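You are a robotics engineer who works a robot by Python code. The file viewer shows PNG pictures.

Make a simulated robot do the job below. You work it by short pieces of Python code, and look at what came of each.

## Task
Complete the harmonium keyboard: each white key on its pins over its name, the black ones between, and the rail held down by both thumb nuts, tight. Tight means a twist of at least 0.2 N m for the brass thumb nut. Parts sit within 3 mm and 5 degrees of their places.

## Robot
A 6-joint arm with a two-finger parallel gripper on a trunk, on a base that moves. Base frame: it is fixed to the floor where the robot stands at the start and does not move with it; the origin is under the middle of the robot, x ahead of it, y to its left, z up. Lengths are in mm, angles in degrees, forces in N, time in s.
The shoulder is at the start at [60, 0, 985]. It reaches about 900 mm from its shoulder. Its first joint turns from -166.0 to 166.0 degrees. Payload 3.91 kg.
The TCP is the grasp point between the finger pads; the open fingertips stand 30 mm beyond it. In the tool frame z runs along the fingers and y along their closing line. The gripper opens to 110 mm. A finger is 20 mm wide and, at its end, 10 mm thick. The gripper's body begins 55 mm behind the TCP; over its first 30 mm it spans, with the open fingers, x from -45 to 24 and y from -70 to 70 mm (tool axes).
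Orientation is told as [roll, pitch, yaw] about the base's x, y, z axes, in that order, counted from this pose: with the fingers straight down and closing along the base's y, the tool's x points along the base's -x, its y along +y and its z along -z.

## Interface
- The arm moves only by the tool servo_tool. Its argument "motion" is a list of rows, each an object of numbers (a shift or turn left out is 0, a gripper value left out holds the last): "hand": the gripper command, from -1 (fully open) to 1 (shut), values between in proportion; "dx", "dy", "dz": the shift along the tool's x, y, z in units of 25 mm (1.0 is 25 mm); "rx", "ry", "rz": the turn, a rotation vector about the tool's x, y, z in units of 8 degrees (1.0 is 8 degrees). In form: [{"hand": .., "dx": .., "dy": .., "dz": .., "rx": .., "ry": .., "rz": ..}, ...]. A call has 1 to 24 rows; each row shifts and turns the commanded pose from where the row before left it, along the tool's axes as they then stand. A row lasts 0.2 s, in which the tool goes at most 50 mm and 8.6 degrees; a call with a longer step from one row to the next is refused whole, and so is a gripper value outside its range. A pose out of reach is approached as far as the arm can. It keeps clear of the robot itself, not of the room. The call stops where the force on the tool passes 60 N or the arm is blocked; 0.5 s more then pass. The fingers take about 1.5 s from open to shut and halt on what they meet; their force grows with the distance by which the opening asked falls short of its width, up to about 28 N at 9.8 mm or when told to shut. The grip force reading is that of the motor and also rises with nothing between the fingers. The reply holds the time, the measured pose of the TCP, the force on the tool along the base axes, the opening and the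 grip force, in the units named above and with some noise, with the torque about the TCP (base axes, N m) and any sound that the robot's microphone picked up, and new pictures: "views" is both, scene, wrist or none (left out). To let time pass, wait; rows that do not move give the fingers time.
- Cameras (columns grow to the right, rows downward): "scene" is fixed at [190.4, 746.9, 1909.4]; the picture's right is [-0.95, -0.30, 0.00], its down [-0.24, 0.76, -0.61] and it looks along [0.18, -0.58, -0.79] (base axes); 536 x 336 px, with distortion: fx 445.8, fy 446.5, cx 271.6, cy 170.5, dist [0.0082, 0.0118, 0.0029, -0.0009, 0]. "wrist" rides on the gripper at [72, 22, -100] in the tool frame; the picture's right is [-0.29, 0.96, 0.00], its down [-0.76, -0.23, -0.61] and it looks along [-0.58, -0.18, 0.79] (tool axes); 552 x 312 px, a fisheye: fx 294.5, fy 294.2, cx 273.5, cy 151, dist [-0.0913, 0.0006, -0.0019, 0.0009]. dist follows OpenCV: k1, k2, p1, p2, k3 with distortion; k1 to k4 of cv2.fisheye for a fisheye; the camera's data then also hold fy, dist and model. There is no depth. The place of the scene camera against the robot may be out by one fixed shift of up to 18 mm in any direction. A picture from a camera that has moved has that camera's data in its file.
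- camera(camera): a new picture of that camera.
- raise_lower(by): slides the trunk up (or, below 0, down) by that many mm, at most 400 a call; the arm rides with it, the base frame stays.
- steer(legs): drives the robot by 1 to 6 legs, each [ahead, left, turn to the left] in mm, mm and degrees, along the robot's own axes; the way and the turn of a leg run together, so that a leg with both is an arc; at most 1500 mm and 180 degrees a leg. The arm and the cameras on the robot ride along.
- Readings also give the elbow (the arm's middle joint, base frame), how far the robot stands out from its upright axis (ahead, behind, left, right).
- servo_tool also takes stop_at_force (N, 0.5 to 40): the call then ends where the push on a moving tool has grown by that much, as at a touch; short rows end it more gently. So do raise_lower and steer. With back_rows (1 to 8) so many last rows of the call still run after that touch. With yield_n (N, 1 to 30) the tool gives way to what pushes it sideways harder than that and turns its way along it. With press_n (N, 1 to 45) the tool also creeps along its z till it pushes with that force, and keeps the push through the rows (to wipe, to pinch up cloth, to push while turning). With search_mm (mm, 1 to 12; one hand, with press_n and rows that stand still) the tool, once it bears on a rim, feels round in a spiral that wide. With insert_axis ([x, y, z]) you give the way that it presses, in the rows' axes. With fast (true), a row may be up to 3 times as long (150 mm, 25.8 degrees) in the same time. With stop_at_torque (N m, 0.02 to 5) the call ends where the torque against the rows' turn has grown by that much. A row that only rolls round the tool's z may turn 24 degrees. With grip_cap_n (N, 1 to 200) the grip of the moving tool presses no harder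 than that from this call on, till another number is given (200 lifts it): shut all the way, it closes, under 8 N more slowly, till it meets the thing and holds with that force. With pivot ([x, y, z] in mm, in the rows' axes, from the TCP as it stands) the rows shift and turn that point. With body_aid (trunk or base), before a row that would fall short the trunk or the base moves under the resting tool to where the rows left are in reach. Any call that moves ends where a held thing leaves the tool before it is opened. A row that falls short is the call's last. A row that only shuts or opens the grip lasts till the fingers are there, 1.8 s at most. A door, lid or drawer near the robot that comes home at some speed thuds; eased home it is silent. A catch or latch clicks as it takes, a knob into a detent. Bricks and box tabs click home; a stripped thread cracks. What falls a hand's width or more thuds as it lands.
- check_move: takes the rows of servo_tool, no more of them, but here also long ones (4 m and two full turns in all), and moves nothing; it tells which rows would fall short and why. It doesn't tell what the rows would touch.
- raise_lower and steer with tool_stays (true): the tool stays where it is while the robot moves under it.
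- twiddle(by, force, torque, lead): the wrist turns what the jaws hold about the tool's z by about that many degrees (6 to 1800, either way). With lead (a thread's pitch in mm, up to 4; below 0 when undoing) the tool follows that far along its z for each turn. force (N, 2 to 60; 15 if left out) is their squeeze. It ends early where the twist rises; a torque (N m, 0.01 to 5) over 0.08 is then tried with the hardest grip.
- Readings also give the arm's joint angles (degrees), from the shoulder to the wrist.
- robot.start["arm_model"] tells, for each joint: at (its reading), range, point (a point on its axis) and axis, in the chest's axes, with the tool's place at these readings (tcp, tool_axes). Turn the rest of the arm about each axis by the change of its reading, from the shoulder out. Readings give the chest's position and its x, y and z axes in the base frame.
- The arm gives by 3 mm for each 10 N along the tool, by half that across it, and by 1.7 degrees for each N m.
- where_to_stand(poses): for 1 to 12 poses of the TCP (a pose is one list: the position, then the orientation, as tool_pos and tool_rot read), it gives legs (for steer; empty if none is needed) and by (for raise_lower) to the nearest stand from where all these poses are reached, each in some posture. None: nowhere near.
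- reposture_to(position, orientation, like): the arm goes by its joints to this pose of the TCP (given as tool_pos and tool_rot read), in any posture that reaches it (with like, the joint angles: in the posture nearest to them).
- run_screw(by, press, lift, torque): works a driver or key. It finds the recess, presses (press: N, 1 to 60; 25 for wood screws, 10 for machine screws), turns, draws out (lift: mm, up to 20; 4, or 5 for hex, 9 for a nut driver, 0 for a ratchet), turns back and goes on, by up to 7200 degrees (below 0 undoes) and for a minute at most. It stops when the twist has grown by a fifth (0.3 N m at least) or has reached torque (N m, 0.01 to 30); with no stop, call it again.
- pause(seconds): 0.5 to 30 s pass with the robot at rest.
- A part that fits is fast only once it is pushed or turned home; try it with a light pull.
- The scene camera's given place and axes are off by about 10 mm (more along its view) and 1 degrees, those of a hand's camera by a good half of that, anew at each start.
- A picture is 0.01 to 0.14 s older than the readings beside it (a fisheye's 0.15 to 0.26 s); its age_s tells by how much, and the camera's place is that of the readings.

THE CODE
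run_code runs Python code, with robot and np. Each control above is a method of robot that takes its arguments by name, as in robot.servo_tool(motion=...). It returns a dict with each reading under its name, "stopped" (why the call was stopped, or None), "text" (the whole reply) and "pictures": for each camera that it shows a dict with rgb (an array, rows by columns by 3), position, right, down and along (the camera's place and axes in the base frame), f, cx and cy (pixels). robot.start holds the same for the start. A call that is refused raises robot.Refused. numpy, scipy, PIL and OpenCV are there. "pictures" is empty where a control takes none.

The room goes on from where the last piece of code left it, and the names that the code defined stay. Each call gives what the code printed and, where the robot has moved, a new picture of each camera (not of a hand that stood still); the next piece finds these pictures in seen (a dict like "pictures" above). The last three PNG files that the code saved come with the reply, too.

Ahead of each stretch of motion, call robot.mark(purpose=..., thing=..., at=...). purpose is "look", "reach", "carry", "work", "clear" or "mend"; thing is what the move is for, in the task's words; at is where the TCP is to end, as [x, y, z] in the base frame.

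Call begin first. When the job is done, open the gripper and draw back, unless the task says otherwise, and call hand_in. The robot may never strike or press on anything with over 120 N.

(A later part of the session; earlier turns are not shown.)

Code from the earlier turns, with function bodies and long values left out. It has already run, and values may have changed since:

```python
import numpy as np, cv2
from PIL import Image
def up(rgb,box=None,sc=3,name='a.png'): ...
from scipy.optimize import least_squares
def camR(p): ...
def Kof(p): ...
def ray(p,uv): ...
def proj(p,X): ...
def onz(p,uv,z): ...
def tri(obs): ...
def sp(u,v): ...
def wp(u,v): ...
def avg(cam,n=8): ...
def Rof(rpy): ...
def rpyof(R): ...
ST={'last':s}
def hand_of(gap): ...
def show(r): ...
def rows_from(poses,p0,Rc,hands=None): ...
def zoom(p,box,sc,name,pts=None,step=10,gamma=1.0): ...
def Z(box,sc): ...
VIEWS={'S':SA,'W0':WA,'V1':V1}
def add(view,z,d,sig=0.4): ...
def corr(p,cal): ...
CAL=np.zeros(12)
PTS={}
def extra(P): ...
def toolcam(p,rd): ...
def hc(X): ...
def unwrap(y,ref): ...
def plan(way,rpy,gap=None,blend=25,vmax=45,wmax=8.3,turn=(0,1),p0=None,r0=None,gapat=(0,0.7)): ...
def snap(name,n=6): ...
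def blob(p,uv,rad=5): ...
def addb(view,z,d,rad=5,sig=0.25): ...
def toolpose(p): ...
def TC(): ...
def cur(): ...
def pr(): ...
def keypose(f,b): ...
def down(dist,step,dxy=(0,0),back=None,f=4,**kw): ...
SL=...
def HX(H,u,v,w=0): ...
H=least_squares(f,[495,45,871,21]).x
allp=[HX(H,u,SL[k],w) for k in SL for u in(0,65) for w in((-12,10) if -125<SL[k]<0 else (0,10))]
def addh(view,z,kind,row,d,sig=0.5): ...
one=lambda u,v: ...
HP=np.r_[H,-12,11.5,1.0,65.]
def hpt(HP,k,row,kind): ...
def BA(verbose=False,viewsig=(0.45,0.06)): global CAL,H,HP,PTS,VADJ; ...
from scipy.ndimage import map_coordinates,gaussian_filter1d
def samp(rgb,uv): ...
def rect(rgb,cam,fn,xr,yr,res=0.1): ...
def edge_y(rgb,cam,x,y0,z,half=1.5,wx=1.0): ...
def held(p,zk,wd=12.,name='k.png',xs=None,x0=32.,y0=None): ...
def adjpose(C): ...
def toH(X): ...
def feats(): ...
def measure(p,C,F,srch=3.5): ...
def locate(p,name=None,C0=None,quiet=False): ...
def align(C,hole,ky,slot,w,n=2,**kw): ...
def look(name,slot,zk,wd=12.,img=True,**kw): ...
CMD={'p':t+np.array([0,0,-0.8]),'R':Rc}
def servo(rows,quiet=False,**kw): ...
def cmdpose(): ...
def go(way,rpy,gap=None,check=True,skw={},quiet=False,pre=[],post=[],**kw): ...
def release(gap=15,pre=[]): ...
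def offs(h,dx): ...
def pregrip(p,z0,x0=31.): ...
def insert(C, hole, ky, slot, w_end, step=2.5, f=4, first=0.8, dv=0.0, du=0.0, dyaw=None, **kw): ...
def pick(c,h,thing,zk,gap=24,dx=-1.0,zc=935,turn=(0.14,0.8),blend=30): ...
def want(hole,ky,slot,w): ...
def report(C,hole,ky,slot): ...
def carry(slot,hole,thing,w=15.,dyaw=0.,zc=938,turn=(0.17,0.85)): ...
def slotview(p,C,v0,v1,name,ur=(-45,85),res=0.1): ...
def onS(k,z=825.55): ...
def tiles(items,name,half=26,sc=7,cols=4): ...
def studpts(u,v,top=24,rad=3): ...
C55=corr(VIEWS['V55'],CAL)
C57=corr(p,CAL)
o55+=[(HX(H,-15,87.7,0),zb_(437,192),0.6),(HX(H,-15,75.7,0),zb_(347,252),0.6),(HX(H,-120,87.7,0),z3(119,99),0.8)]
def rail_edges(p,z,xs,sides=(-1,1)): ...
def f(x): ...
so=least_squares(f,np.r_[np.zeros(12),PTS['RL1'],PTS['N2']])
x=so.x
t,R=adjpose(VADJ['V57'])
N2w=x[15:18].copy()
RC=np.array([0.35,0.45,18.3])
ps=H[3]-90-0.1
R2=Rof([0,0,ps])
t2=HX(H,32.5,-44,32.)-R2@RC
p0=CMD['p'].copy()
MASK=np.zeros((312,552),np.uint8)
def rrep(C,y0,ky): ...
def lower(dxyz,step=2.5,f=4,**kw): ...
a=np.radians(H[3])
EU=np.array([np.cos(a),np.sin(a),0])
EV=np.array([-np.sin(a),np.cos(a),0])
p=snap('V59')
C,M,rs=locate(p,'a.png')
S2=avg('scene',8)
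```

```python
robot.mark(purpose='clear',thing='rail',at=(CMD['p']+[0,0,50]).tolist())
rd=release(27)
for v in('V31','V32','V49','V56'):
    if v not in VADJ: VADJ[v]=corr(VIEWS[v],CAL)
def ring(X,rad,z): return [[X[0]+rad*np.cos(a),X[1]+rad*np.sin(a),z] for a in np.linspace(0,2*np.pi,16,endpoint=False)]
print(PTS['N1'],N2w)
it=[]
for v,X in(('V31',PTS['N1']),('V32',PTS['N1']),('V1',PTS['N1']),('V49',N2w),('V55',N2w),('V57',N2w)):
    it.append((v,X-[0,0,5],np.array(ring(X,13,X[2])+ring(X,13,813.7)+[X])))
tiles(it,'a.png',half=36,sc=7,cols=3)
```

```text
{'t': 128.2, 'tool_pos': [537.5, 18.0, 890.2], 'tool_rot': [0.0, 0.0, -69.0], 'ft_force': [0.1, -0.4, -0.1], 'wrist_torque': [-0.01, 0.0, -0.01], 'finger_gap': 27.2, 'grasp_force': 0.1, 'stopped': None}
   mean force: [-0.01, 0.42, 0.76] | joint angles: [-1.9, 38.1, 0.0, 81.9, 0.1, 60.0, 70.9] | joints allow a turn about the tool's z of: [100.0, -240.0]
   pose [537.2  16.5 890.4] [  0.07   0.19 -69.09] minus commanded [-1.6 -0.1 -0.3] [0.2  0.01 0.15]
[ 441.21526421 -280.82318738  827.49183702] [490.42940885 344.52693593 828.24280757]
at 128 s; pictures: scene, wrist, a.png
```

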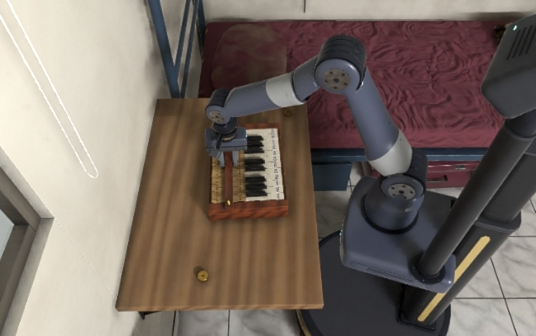

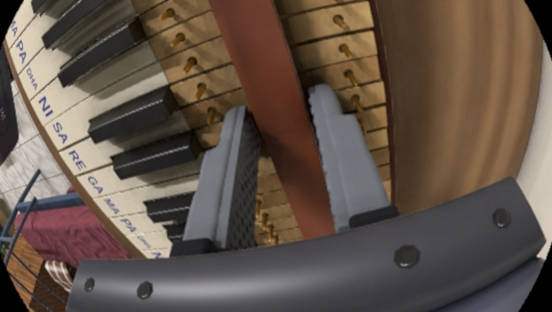

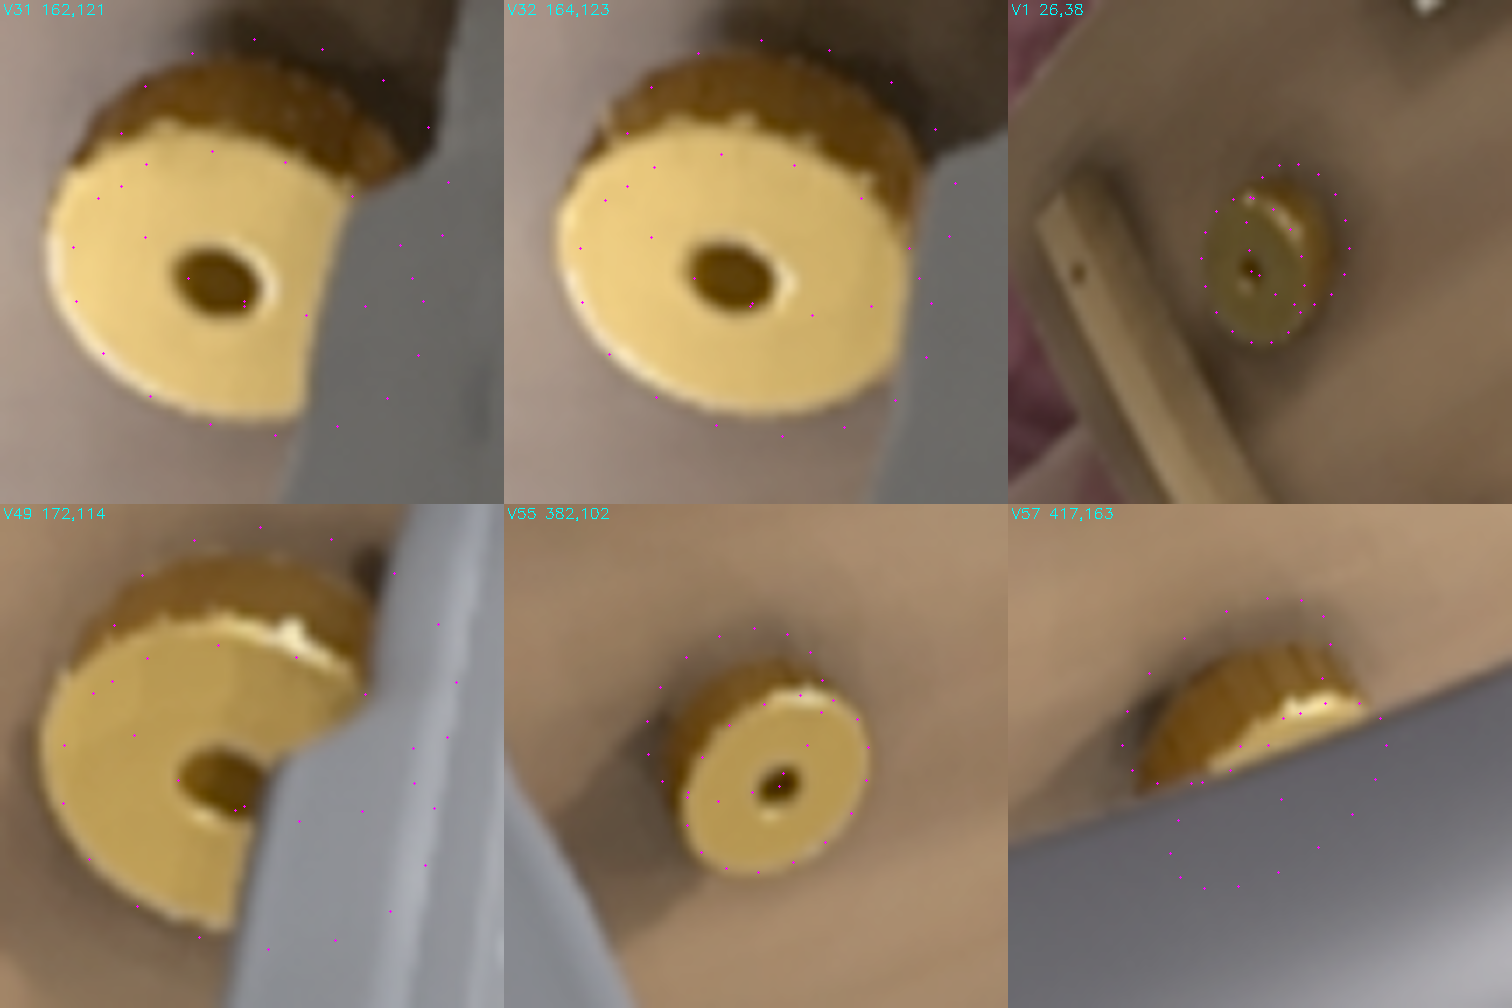

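```python
AX=np.array([1.1,0.3,0.])
def picknut(N,ps,bias,thing,zc=935):
    p0=CMD['p'].copy();g=np.r_[N[:2],827.8+6.8]-Rof([0,0,ps])@AX+bias
    robot.mark(purpose='reach',thing=thing,at=g.tolist())
    return go([np.r_[p0[:2],zc],np.r_[g[:2],zc],g+[0,0,20]],[0,0,ps],42,turn=(0.12,0.85),blend=30,gapat=(0.25,0.6),post=[dict(dz=12/25),dict(dz=6/25),dict(dz=2/25)])
rd=picknut(N2w,25,np.array([1.0,0.8,1.8]),'thumb nut')
p=snap('V60');zoom(p,(200,50,360,200),7,'a.png',gamma=0.8)
```

```text
{'t': 132.3, 'tool_pos': [489.4, 344.8, 835.6], 'tool_rot': [0.1, 0.1, 25.2], 'ft_force': [0.3, 0.0, 0.3], 'wrist_torque': [-0.02, 0.03, -0.01], 'finger_gap': 41.8, 'grasp_force': 0.0, 'stopped': None}
   joint angles: [-38.7, 52.7, 0.0, 66.2, 0.0, 61.2, 13.5] | joints allow a turn about the tool's z of: [160.0, -180.0]
   pose [490.6 346.5 836.1] [ 0.05  0.12 25.13] minus commanded [-1.9  1.  -0.3] [-0.01  0.13  0.13]
at 132 s; pictures: scene, wrist, a.png
```

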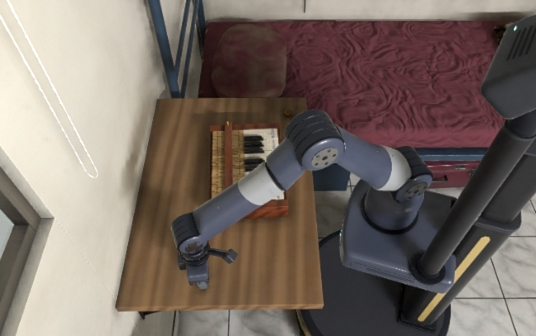

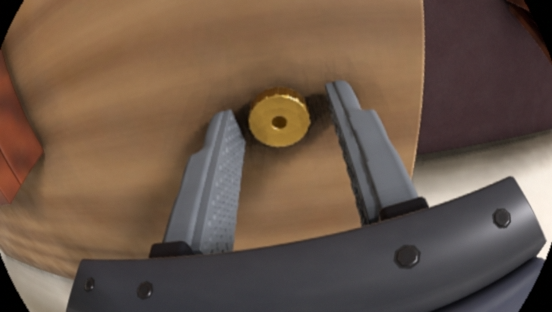

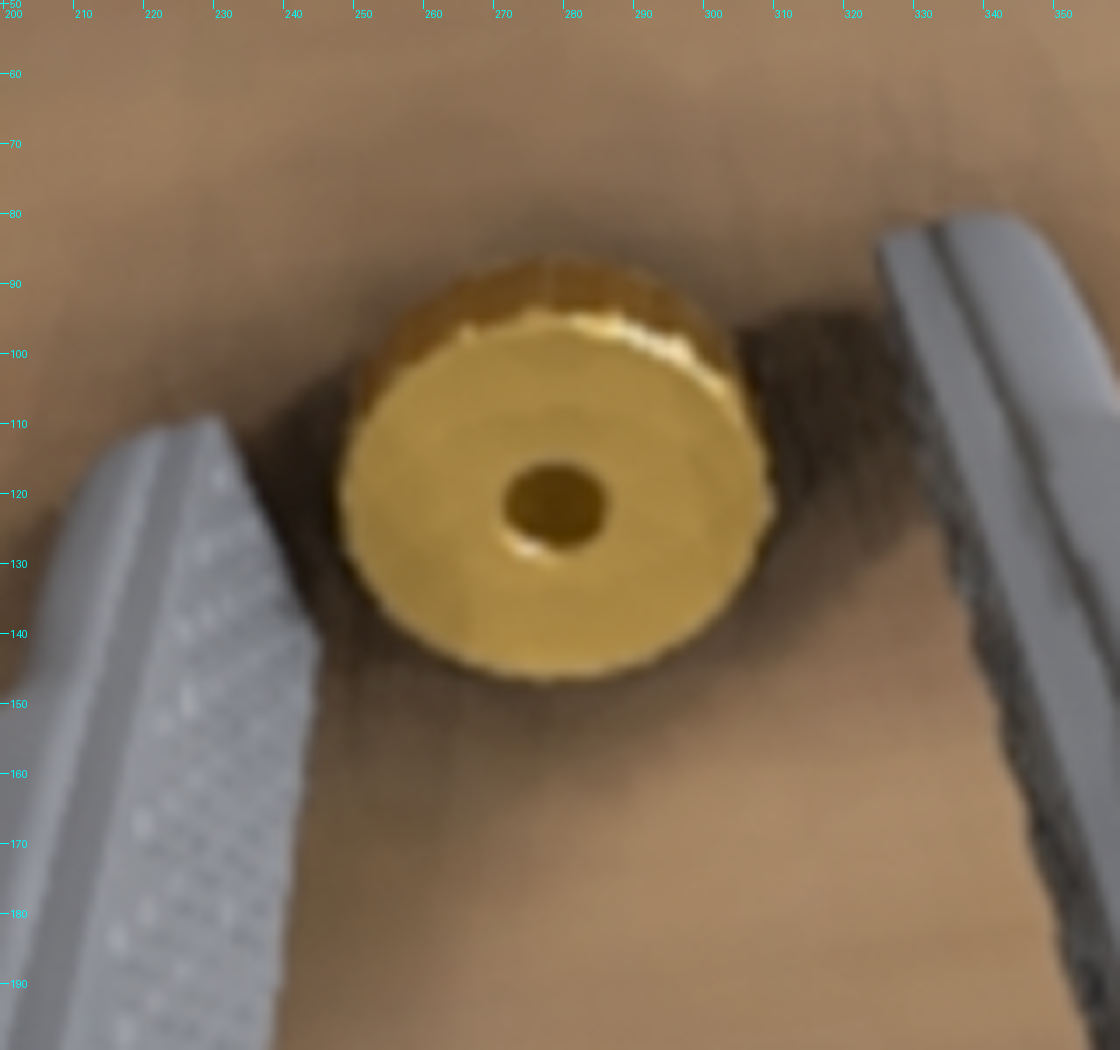

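```python
def nutfit(p,z,c0=(1.,0.),name=None,angs=None,rad=14.):
    T=TC();uv,dia=blob(p,proj(T,[c0[0],c0[1],z])[0],12);uv,dia=blob(p,uv,11);hc_=onz(T,uv,z)[0]
    angs=np.radians(np.arange(110,251,10)) if angs is None else np.radians(angs);P=[];rs=np.arange(rad-3,rad+3,0.05)
    for a in angs:
        pr_=np.mean([samp(p['rgb'],proj(T,np.c_[hc_[0]+rs*np.cos(a+e),hc_[1]+rs*np.sin(a+e),np.full_like(rs,z)])) for e in(-.04,0,.04)],0)
        g=np.linalg.norm(gaussian_filter1d(pr_,5,axis=0,order=1),axis=1);g[:15]=0;g[-15:]=0;r_=rs[g.argmax()];P.append([hc_[0]+r_*np.cos(a),hc_[1]+r_*np.sin(a)])
    P=np.array(P);rr=np.linalg.norm(P-hc_[:2],axis=1)
    print('nut hole',hc_.round(2),'dia px',round(dia,1),'radii',rr.round(1))
    if name:
        im,_,_=rect(p['rgb'],T,lambda x,y:np.c_[x,y,np.full_like(x,z)],(30,-30),(-25,25));im=(255*(im/255.)**0.8).astype(np.uint8)
        cx,cy=int((30-hc_[0])*10),int((hc_[1]+25)*10);cv2.circle(im,(cx,cy),int(rad*10),(0,255,255),1);cv2.circle(im,(cx,cy),33,(0,255,255),1);Image.fromarray(im).save(name)
    return hc_,np.median(rr)
nc,nr=nutfit(VIEWS['V60'],8.2,name='a.png')
```

```text
nut hole [ 1.8  -1.25  8.2 ] dia px 13.2 radii [13.5 13.  13.1 13.2 13.2 13.2 13.4 13.3 13.3 13.4 13.5 13.4 13.4 13.5
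 13.6]
at 132 s; pictures: a.png
```

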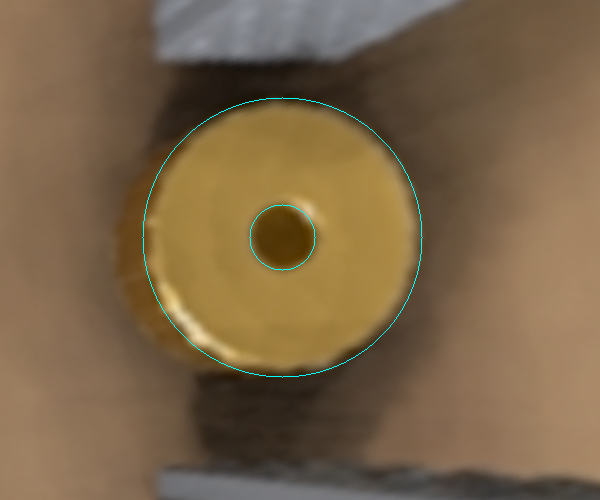

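```python
rd=servo([dict(dx=0.4/25,dy=-1.3/25,dz=1.2/25),dict(hand=1.0)]);ST['gap']=0
p=snap('V61');t,rp=cur();zn=0.5*(t[2]+rd['tool_pos'][2])-827.9;print(zn)
nc,nr=nutfit(p,zn,name='b.png')
def feats():
    F=[]
    for v in [88/7*k for k in range(1,7)]+[-66-88/7*5,-66-88/7*6,-154.]:
        for u in(5,11,16,49,54,59,72): F.append(('seam',(u,v,0),(1,0,0),2.5))
    for k in('SAr','NI','DHA','NIl','DHAl','PAl','MAl'):
        for dv in((-6,-2,2,6) if k=='SAr' else(-3,3)): F.append(('wb',(-15,SL[k]+dv,0),(0,1,0),1.5))
    for k in('NIl','A#l','DHAl','G#l','PAl','F#l','SAr','NI'): F.append(('tail',(80,SL[k],0),(0,1,0),2.))
    for k in SL:
        for u in(0,65): F.append(('pin',(u,SL[k],5.5),(0,0,1),2.5))
    return F
MASK=np.zeros((312,552),np.uint8)
cv2.fillPoly(MASK,[np.array([(226,100),(246,96),(256,84),(296,80),(306,80),(334,82),(342,110),(358,112),(396,205),(552,170),(552,312),(0,312),(0,255),(178,238),(200,148),(214,138)])],1)
def carrynut(v,ps,nc,w=36.,bias=(0,0,0),zc=945):
    p0=CMD['p'].copy();t2=HX(H,32.5,v,w)-Rof([0,0,ps])@(nc+[0,0,14])+bias
    robot.mark(purpose='carry',thing='thumb nut',at=(t2-[0,0,w-25]).tolist())
    return go([np.r_[p0[:2],zc],np.r_[t2[:2],zc],t2+[0,0,4]],[0,0,ps],turn=(0.12,0.88),blend=28,post=[dict(dz=4/25)])
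rd=carrynut(101,111,nc,bias=np.array([0.8,0.5,0.8]))
p=snap('V62');C,M,rs=locate(p,'a.png');VADJ['V62']=C
nc2,nr=nutfit(p,zn,name='c.png');t,R=adjpose(C);print('nut underside vs stud',(toH(t+R@(nc2+[0,0,14]))-[32.5,101,0]).round(2),rpyof(R).round(2))
```

```text
{'t': 133.2, 'tool_pos': [490.3, 343.9, 834.0], 'tool_rot': [0.0, 0.2, 25.2], 'ft_force': [-0.1, 0.0, 0.0], 'wrist_torque': [0.05, 0.0, 0.0], 'finger_gap': 24.6, 'grasp_force': 28.3, 'stopped': None}
   joint angles: [-38.6, 52.7, 0.0, 66.3, 0.0, 61.1, 13.4] | joints allow a turn about the tool's z of: [160.0, -180.0]
   pose [490.3 344.3 834.5] [-2.000e-02  2.100e-01  2.521e+01] minus commanded [-2.4  0.1 -0.7] [-0.11  0.18  0.21]
6.370139697446575
nut hole [1.45 0.18 6.37] dia px 13.3 radii [13.6 14.3 16.1 13.1 13.1 13.2 13.3 13.2 13.3 13.5 13.2 13.4 13.3 13.2
 13.5]
{'t': 136.4, 'tool_pos': [487.4, 154.9, 928.9], 'tool_rot': [0.1, 0.1, 111.1], 'ft_force': [-0.4, 0.7, -0.6], 'wrist_torque': [0.01, 0.01, 0.0], 'finger_gap': 24.6, 'grasp_force': 28.5, 'stopped': None}
   joint angles: [-19.9, 31.6, 0.0, 84.7, -0.1, 63.7, -91.2] | joints allow a turn about the tool's z of: [260.0, -80.0]
   pose [487.4 155.7 928.6] [  0.2    0.14 111.15] minus commanded [-0.7  1.1 -0.6] [-0.2   0.13  0.15]
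locate: shift [-0.16  0.51  0.13] [ 0.02 -0.01  0.04] {'pin': (6, 0.3), 'seam': (16, 0.1), 'wb': (2, 0.18), 'tail': (3, 0.29)}
nut hole [1.21 0.29 6.37] dia px 13.3 radii [12.7 12.  11.9 12.  12.  11.9 11.9 11.9 11.8 12.5 12.3 13.  13.  12.9
 13.2]
nut underside vs stud [[ 0.51  2.16 36.36]] [  0.18   0.12 111.19]
at 136 s; pictures: scene, wrist, b.png, a.png, c.png
```

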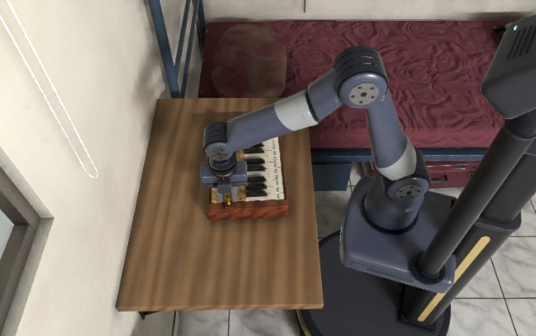

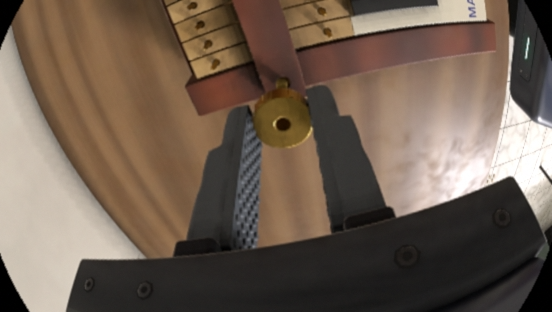

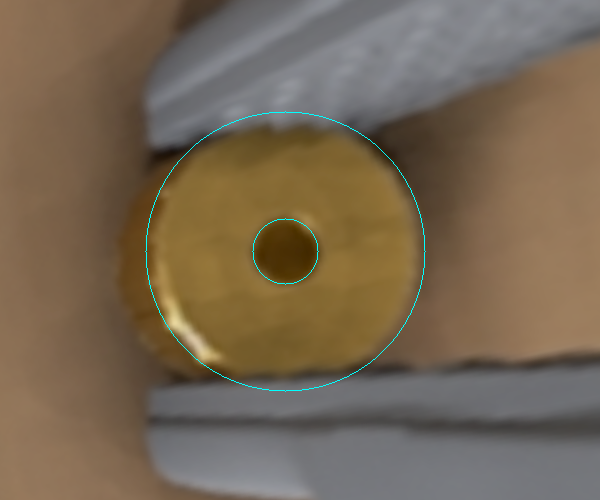

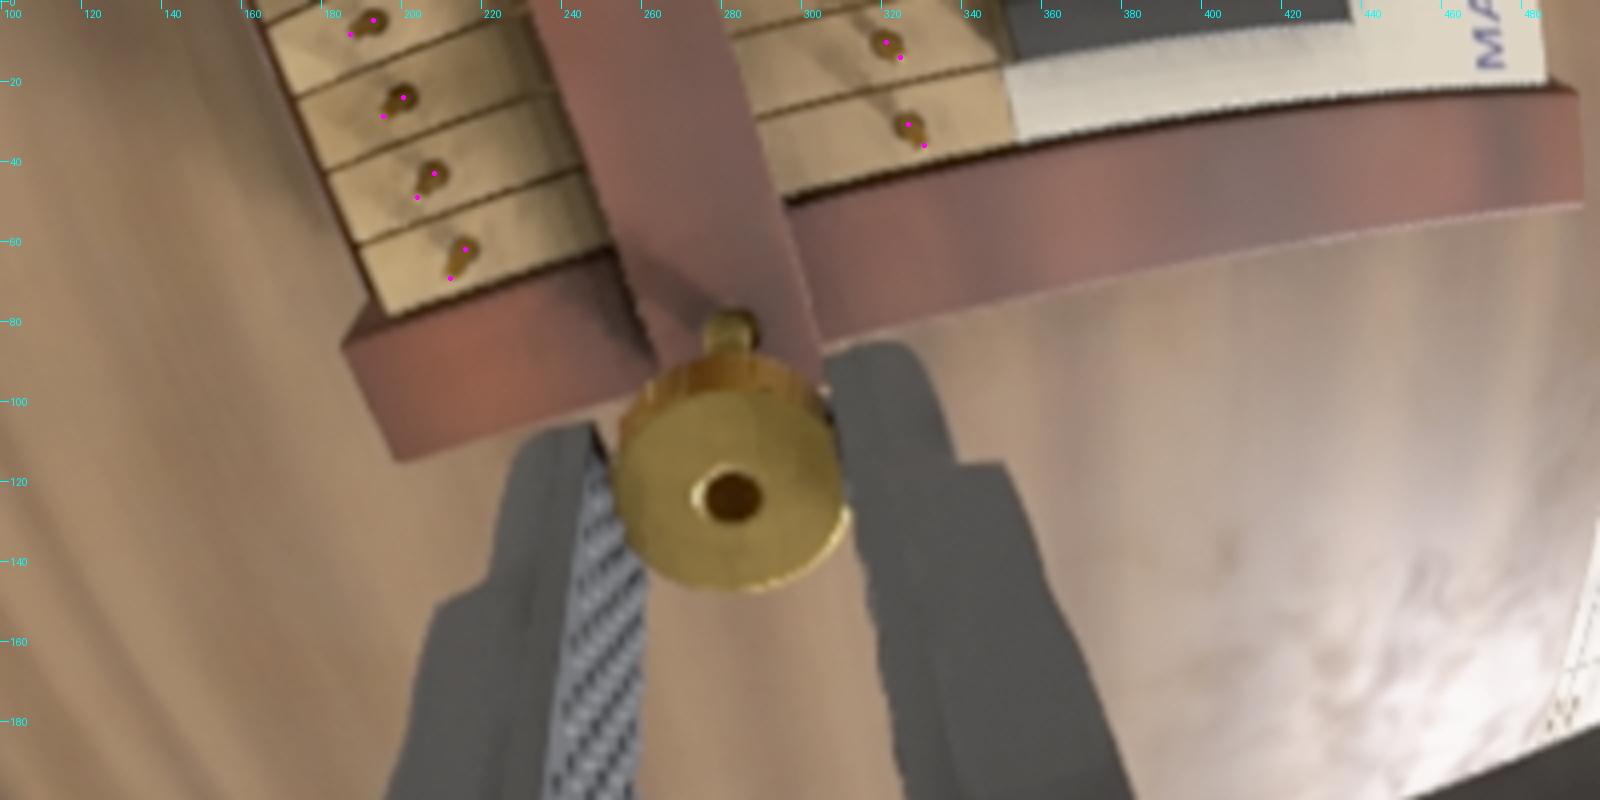

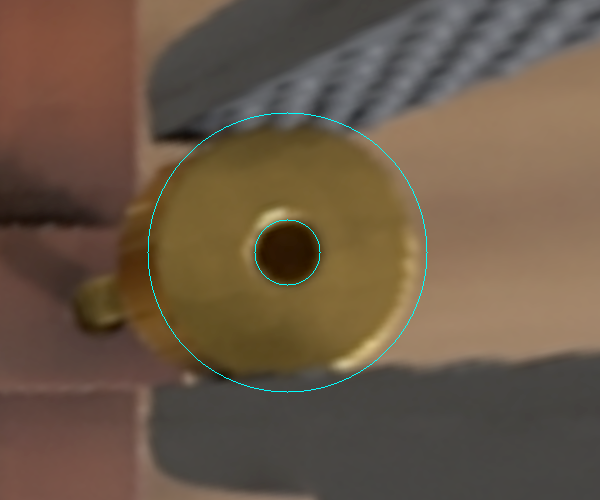

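```python
def nutlook(name,v,zn,nc=None):
    p=snap(name);C,M,rs=locate(p);VADJ[name]=C
    if nc is None: nc,nr=nutfit(p,zn)
    t,R=adjpose(C);q=(toH(t+R@(nc+[0,0,14]))-[32.5,v,0])[0];print('nut underside vs stud',q.round(2),'tool',t.round(2),rpyof(R).round(2))
    pts=np.r_[studpts(32.5,v,top=26)[[3,4,5,6]],[HX(H,32.5+3*np.cos(a),v+3*np.sin(a),12.6) for a in np.linspace(0,6.28,12)]]
    allp=[HX(H,u,SL[k],w) for k in SL for u in(0,65) for w in(0,HP[5])]
    zoom(p,(170,0,390,170),6,'a.png',pts=proj(C,np.r_[pts,allp]),gamma=0.7,step=20)
    return C,q
print(proj(C,HX(H,32.5,101,12.6)))
NC=np.array([1.45,0.25,6.1])
rd=lower(-0.5*EU-1.7*EV+[0,0,-6.0],step=3)
C,q=nutlook('V63',101,6.1,NC)
```

```text
[[280.75511766  83.55623509]]
{'t': 137.2, 'tool_pos': [488.5, 153.0, 923.6], 'tool_rot': [0.1, 0.1, 111.1], 'ft_force': [-0.2, 0.3, -0.2], 'wrist_torque': [0.02, -0.01, -0.01], 'finger_gap': 24.6, 'grasp_force': 27.6, 'stopped': None}
   joint angles: [-19.7, 32.1, 0.0, 85.2, -0.1, 62.8, -91.4] | joints allow a turn about the tool's z of: [260.0, -80.0]
   pose [486.8 154.4 922.5] [  0.19   0.19 111.17] minus commanded [-1.4  1.4 -0.7] [-0.24  0.11  0.17]
locate: shift [0.31 0.28 0.7 ] [0.01 0.01 0.03] {'pin': (6, 0.11), 'seam': (18, 0.1), 'wb': (2, 0.06), 'tail': (3, 0.3)}
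nut underside vs stud [-0.09  0.42 31.12] tool [487.15 154.66 923.2 ] [  0.17   0.18 111.19]
at 137 s; pictures: scene, wrist, a.png
```

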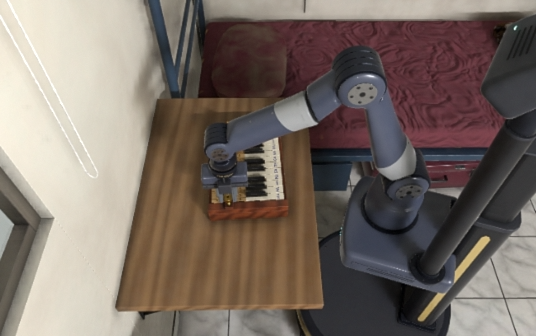

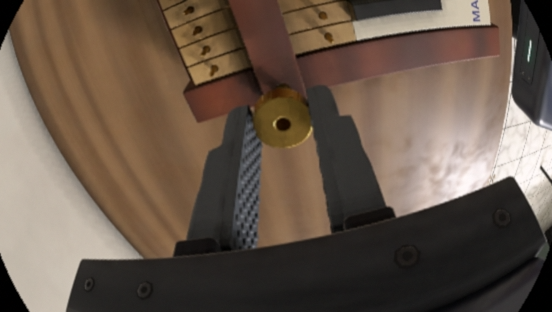

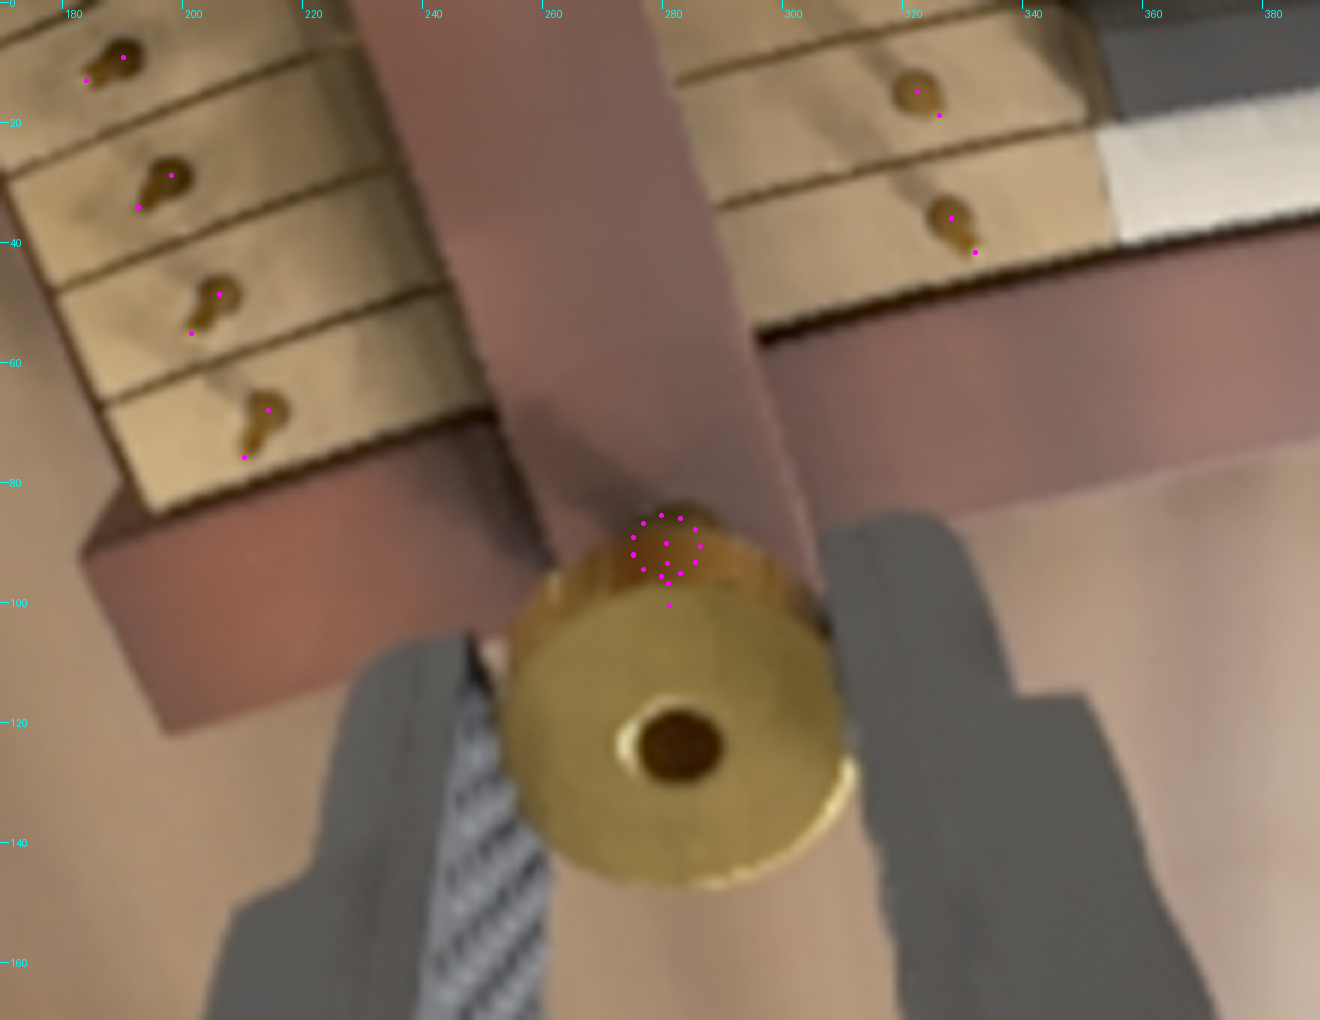

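```python
rd=lower(-0.25*EU-0.4*EV+[0,0,-13.0],step=1.5,f=3)
C,q=nutlook('V64',101,6.1,NC);nutfit(VIEWS['V64'],6.1);print(rd['text'])
```

```text
{'t': 139.5, 'tool_pos': [487.2, 152.8, 909.9], 'tool_rot': [0.1, 0.2, 111.1], 'ft_force': [-0.2, -0.6, -1.0], 'wrist_torque': [-0.04, 0.02, -0.01], 'finger_gap': 24.6, 'grasp_force': 27.9, 'stopped': None}
   joint angles: [-19.6, 33.2, 0.0, 86.0, -0.1, 60.8, -91.5] | joints allow a turn about the tool's z of: [260.0, -80.0]
   pose [488.  154.6 910.4] [1.9000e-01 7.0000e-02 1.1112e+02] minus commanded [-0.1  2.1  0.3] [-0.13  0.15  0.12]
locate: shift [-0.34 -0.47 -0.32] [-0.01 -0.02  0.05] {'pin': (6, 0.4), 'seam': (19, 0.06), 'wb': (2, 0.32), 'tail': (3, 0.26)}
nut underside vs stud [ 0.15 -0.28 18.03] tool [487.64 154.05 910.1 ] [1.8000e-01 9.0000e-02 1.1117e+02]
nut hole [1.35 0.35 6.1 ] dia px 13.3 radii [12.6 13.1 11.8 11.9 11.9 11.9 11.9 11.8 11.8 12.4 12.1 13.1 13.  12.9
 13.1]
t: 139.5
tool_pos: [487.2, 152.8, 909.9]
tool_rot: [0.1, 0.2, 111.1]
ft_force: [-0.2, -0.6, -1.0]
wrist_torque: [-0.04, 0.02, -0.01]
finger_gap: 24.6
grasp_force: 27.9
joint angles: [-19.6, 33.2, 0.0, 86.0, -0.1, 60.8, -91.5]
elbow: [222.6, 58.9, 1306.7]
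joints allow a turn about the tool's z of: [260.0, -80.0]
trunk travel left (down, up): [-425.0, 165.0]
robot x, y, heading: [-1.4, 0.1, -0.1]
stands out: [548.0, 296.0, 296.0, 296.0]
chest position: [-0.3, 1.0, 984.6]
chest axes: [[1.0, 0.0, -0.0007], [0.0, 1.0, -0.0008], [0.0007, 0.0008, 1.0]]
at 140 s; pictures: scene, wrist, a.png
```

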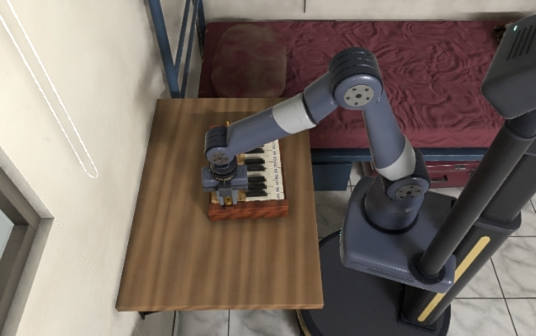

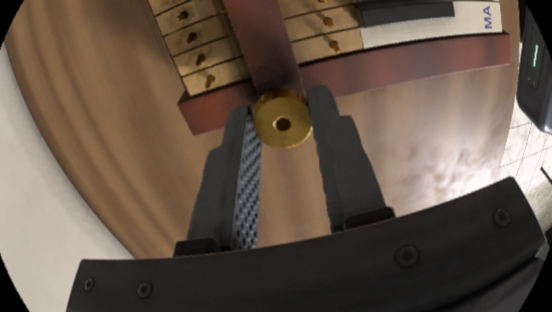

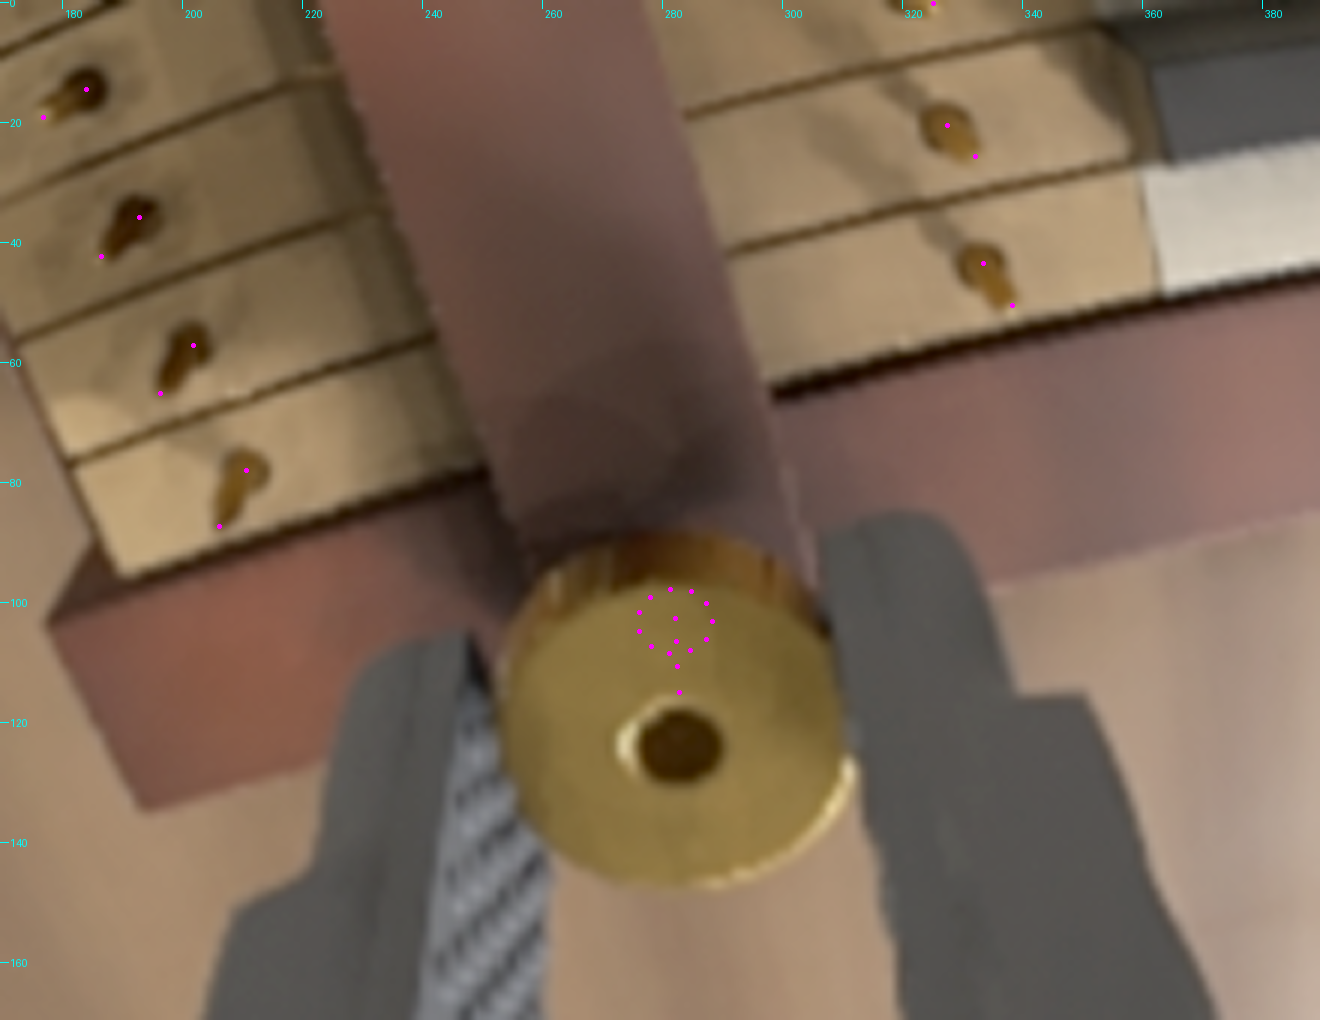

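```python
rd=lower([0,0,-7.0],step=1.0,f=3)
C,q=nutlook('V65',101,6.1,NC);nutfit(VIEWS['V65'],6.1);print(rd['text'])
```

```text
{'t': 140.6, 'tool_pos': [485.8, 151.6, 908.0], 'tool_rot': [0.1, 0.0, 111.2], 'ft_force': [0.1, 1.3, -1.3], 'wrist_torque': [0.04, -0.01, 0.0], 'finger_gap': 24.5, 'grasp_force': 27.7, 'stopped': "stopped in row 3: the force on the tool changed by as much as was asked; the commanded pose now lies on the row's line, as far along as the tool got"}
   joint angles: [-19.6, 33.3, 0.0, 86.2, 0.0, 60.5, -91.6] | joints allow a turn about the tool's z of: [260.0, -80.0] | stopped in row 3: the force on the tool changed by as much as was asked; the commanded pose now lies on the row's line, as far along as the tool got
   pose [486.8 152.4 907.4] [1.0000e-01 9.0000e-02 1.1113e+02] minus commanded [-1.4 -0.1  0. ] [-0.12  0.06  0.13]
locate: shift [0.22 1.74 0.78] [0.02 0.   0.09] {'pin': (6, 0.34), 'seam': (19, 0.07), 'wb': (2, 0.41), 'tail': (4, 0.23)}
nut underside vs stud [-0.38  0.03 16.15] tool [486.99 154.14 908.23] [4.000e-02 9.000e-02 1.112e+02]
nut hole [1.3  0.35 6.1 ] dia px 13.3 radii [12.6 13.1 11.8 11.9 11.9 11.8 11.8 11.9 11.8 12.3 12.1 13.1 13.1 12.9
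 13.1]
t: 140.6
tool_pos: [485.8, 151.6, 908.0]
tool_rot: [0.1, 0.0, 111.2]
ft_force: [0.1, 1.3, -1.3]
wrist_torque: [0.04, -0.01, 0.0]
finger_gap: 24.5
grasp_force: 27.7
joint angles: [-19.6, 33.3, 0.0, 86.2, 0.0, 60.5, -91.6]
elbow: [225.2, 58.6, 1306.8]
joints allow a turn about the tool's z of: [260.0, -80.0]
trunk travel left (down, up): [-425.0, 165.0]
robot x, y, heading: [-1.4, 0.1, -0.1]
stands out: [548.0, 296.0, 296.0, 296.0]
chest position: [-0.3, 1.2, 984.6]
chest axes: [[1.0, 0.0001, -0.0008], [-0.0001, 1.0, -0.001], [0.0008, 0.001, 1.0]]
stopped in row 3: the force on the tool changed by as much as was asked; the commanded pose now lies on the row's line, as far along as the tool got
at 141 s; pictures: scene, wrist, a.png
```

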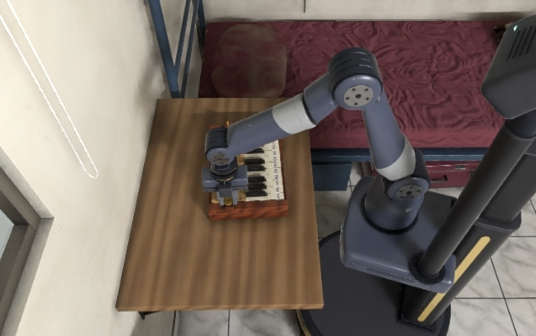

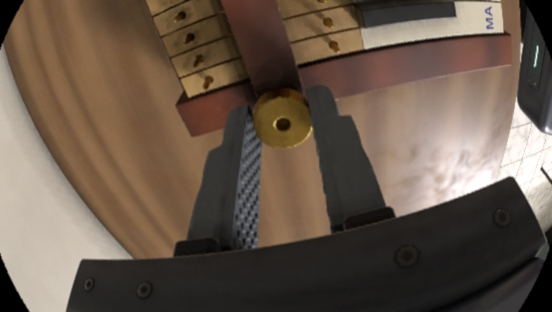

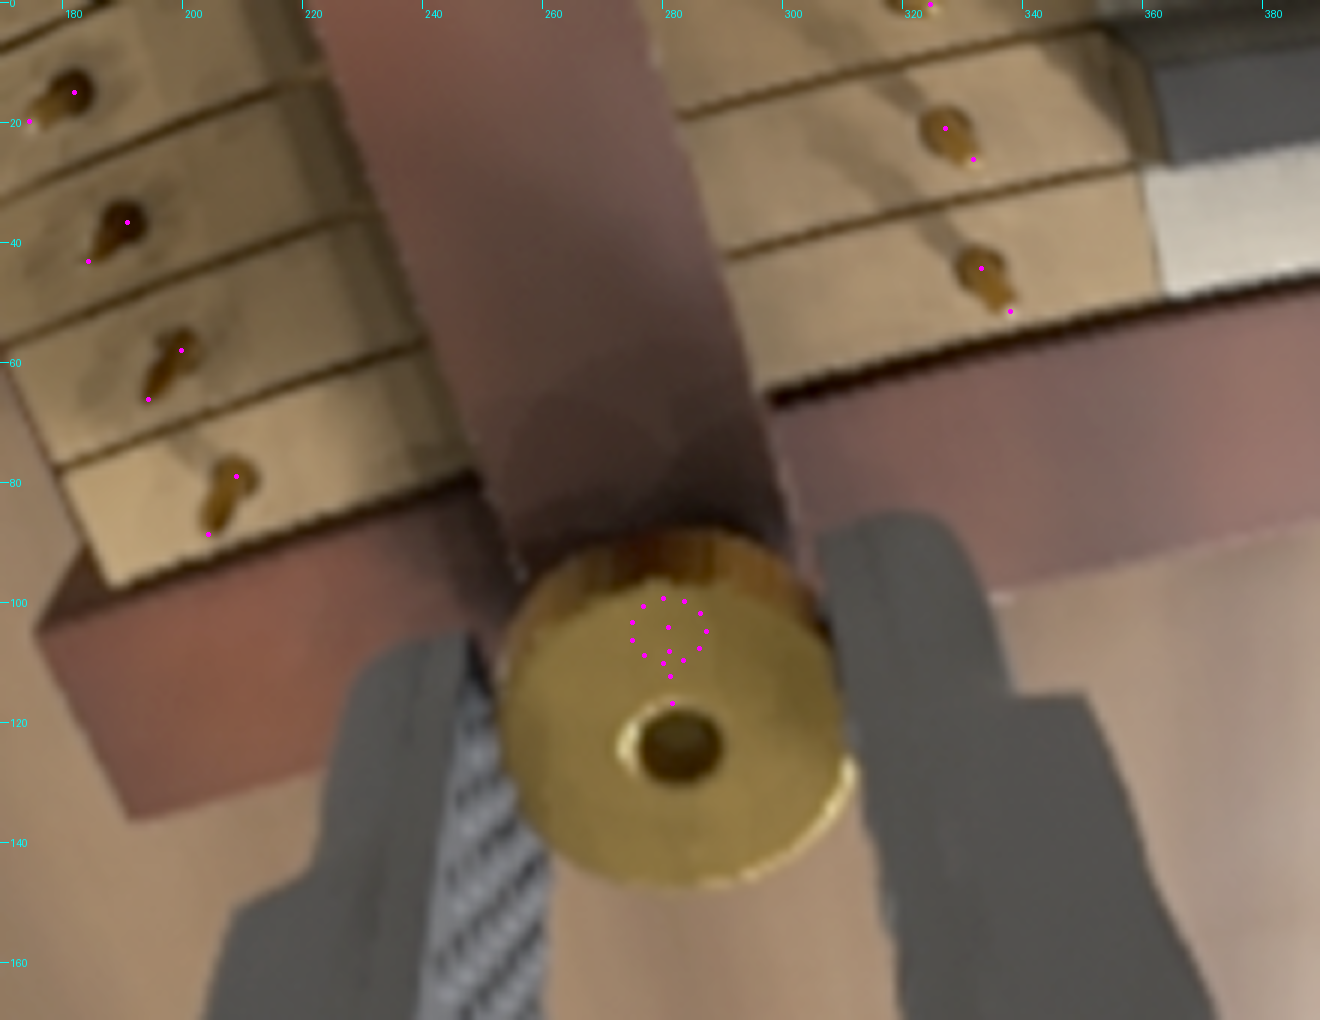

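```python
robot.mark(purpose='work',thing='thumb nut',at=(CMD['p']-[0,0,4]).tolist())
rd=servo([dict(rz=2.0)]+[dict(rz=2.75)]*10+[dict(rz=1.0)],press_n=3,stop_at_torque=0.25);ST['yaw']=111-244
print(rd['text'])
MASKN=MASK
C,q=nutlook('V66',101,6.1,NC);nutfit(VIEWS['V66'],6.1)
```

```text
{'t': 143.6, 'tool_pos': [487.1, 151.4, 908.1], 'tool_rot': [-0.2, -0.3, -132.7], 'ft_force': [-1.0, -3.6, 1.7], 'wrist_torque': [-0.15, -0.04, 0.0], 'finger_gap': 24.5, 'grasp_force': 27.9, 'stopped': None}
   joint angles: [-19.6, 33.5, 0.0, 86.1, -0.1, 60.7, 152.3] | joints allow a turn about the tool's z of: [20.0, -320.0]
   pose [486.8 151.5 907.4] [ 4.0000e-02 -2.2000e-01  2.2724e+02] minus commanded [-1.4 -0.9  0. ] [-0.19  0.12  0.24]
t: 143.6
tool_pos: [487.1, 151.4, 908.1]
tool_rot: [-0.2, -0.3, -132.7]
ft_force: [-1.0, -3.6, 1.7]
wrist_torque: [-0.15, -0.04, 0.0]
finger_gap: 24.5
grasp_force: 27.9
joint angles: [-19.6, 33.5, 0.0, 86.1, -0.1, 60.7, 152.3]
elbow: [226.3, 60.4, 1304.7]
joints allow a turn about the tool's z of: [20.0, -320.0]
trunk travel left (down, up): [-425.0, 165.0]
robot x, y, heading: [-1.4, 0.1, -0.1]
stands out: [578.0, 296.0, 296.0, 296.0]
chest position: [0.7, 0.4, 984.3]
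chest axes: [[1.0, 0.0, -0.0006], [0.0, 1.0, -0.0005], [0.0006, 0.0005, 1.0]]
locate: shift [-0.23 -0.48  3.85] [ 0.01 -0.06  2.94] {'pin': (21, 0.14), 'seam': (29, 0.21), 'wb': (2, 0.53)}
nut underside vs stud [-0.32  0.07 19.03] tool [486.55 151.32 911.1 ] [  -1.62    0.32 -130.4 ]
nut hole [ 0.97 -0.02  6.1 ] dia px 11.7 radii [13.2 12.7 14.8 12.6 12.6 13.5 12.4 14.2 12.9 12.9 12.6 12.6 12.1 13.7
 12.6]
at 144 s; pictures: scene, wrist, a.png
```

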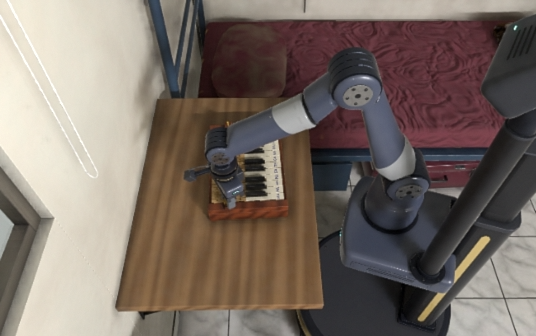

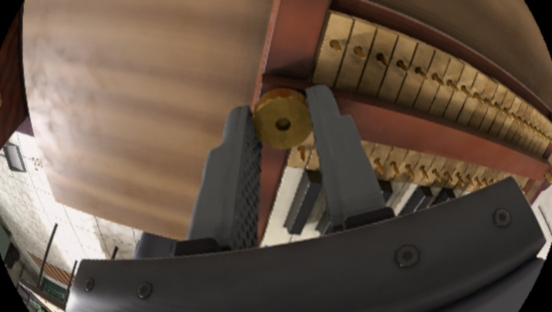

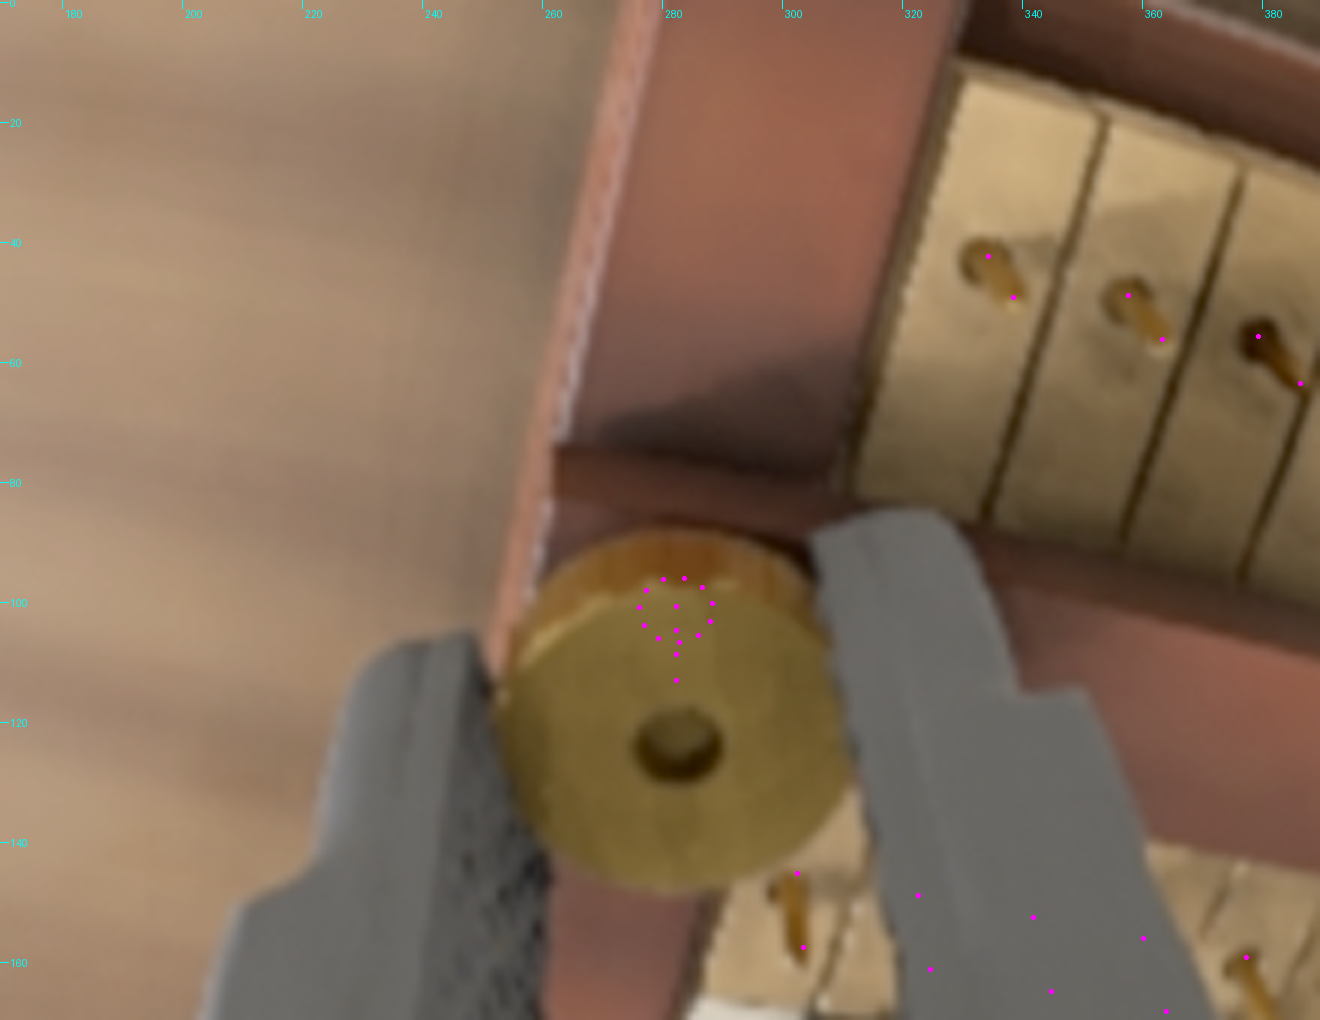

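```python
S3=avg('scene',8)
def shift(a,b,box):
    x0,y0,x1,y1=box;A=cv2.cvtColor(a[y0:y1,x0:x1],cv2.COLOR_RGB2GRAY).astype(np.float32);B=cv2.cvtColor(b[y0:y1,x0:x1],cv2.COLOR_RGB2GRAY).astype(np.float32)
    w=np.eye(2,3,dtype=np.float32);cc,w=cv2.findTransformECC(A,B,w,cv2.MOTION_TRANSLATION,(3,100,1e-6),None,1);return round(cc,3),w[:,2].round(2)
print(shift(S2['rgb'],S3['rgb'],(268,185,292,212)),shift(S2['rgb'],S3['rgb'],(264,120,284,140)))
p=snap('V67');print(p['age_s'],np.abs(p['rgb'].astype(float)-VIEWS['V66']['rgb']).mean())
zoom(S3,(185,115,295,225),8,'b.png')
C0=corr(p,CAL);allp=[HX(H,u,SL[k],w) for k in SL for u in(0,65) for w in(0,HP[5])]
zoom(p,(240,0,552,220),5,'a.png',pts=proj(C0,allp),gamma=0.7,step=20)
```

```text
Traceback (most recent call last):
  File "code78", line 6, in <module>
    print(shift(S2['rgb'],S3['rgb'],(268,185,292,212)),shift(S2['rgb'],S3['rgb'],(264,120,284,140)))
                                                       ~~~~~^^^^^^^^^^^^^^^^^^^^^^^^^^^^^^^^^^^^^^^
  File "code78", line 5, in shift
    w=np.eye(2,3,dtype=np.float32);cc,w=cv2.findTransformECC(A,B,w,cv2.MOTION_TRANSLATION,(3,100,1e-6),None,1);return round(cc,3),w[:,2].round(2)
                                        ~~~~~~~~~~~~~~~~~~~~^^^^^^^^^^^^^^^^^^^^^^^^^^^^^^^^^^^^^^^^^^^^^^^^^^
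cv2.error: OpenCV(4.12.0) /io/opencv/modules/video/src/ecc.cpp:589: error: (-7:Iterations do not converge) The algorithm stopped before its convergence. The correlation is going to be minimized. Images may be uncorrelated or non-overlapped in function 'findTransformECC'
at 144 s; pictures: none, as the robot has not moved
```

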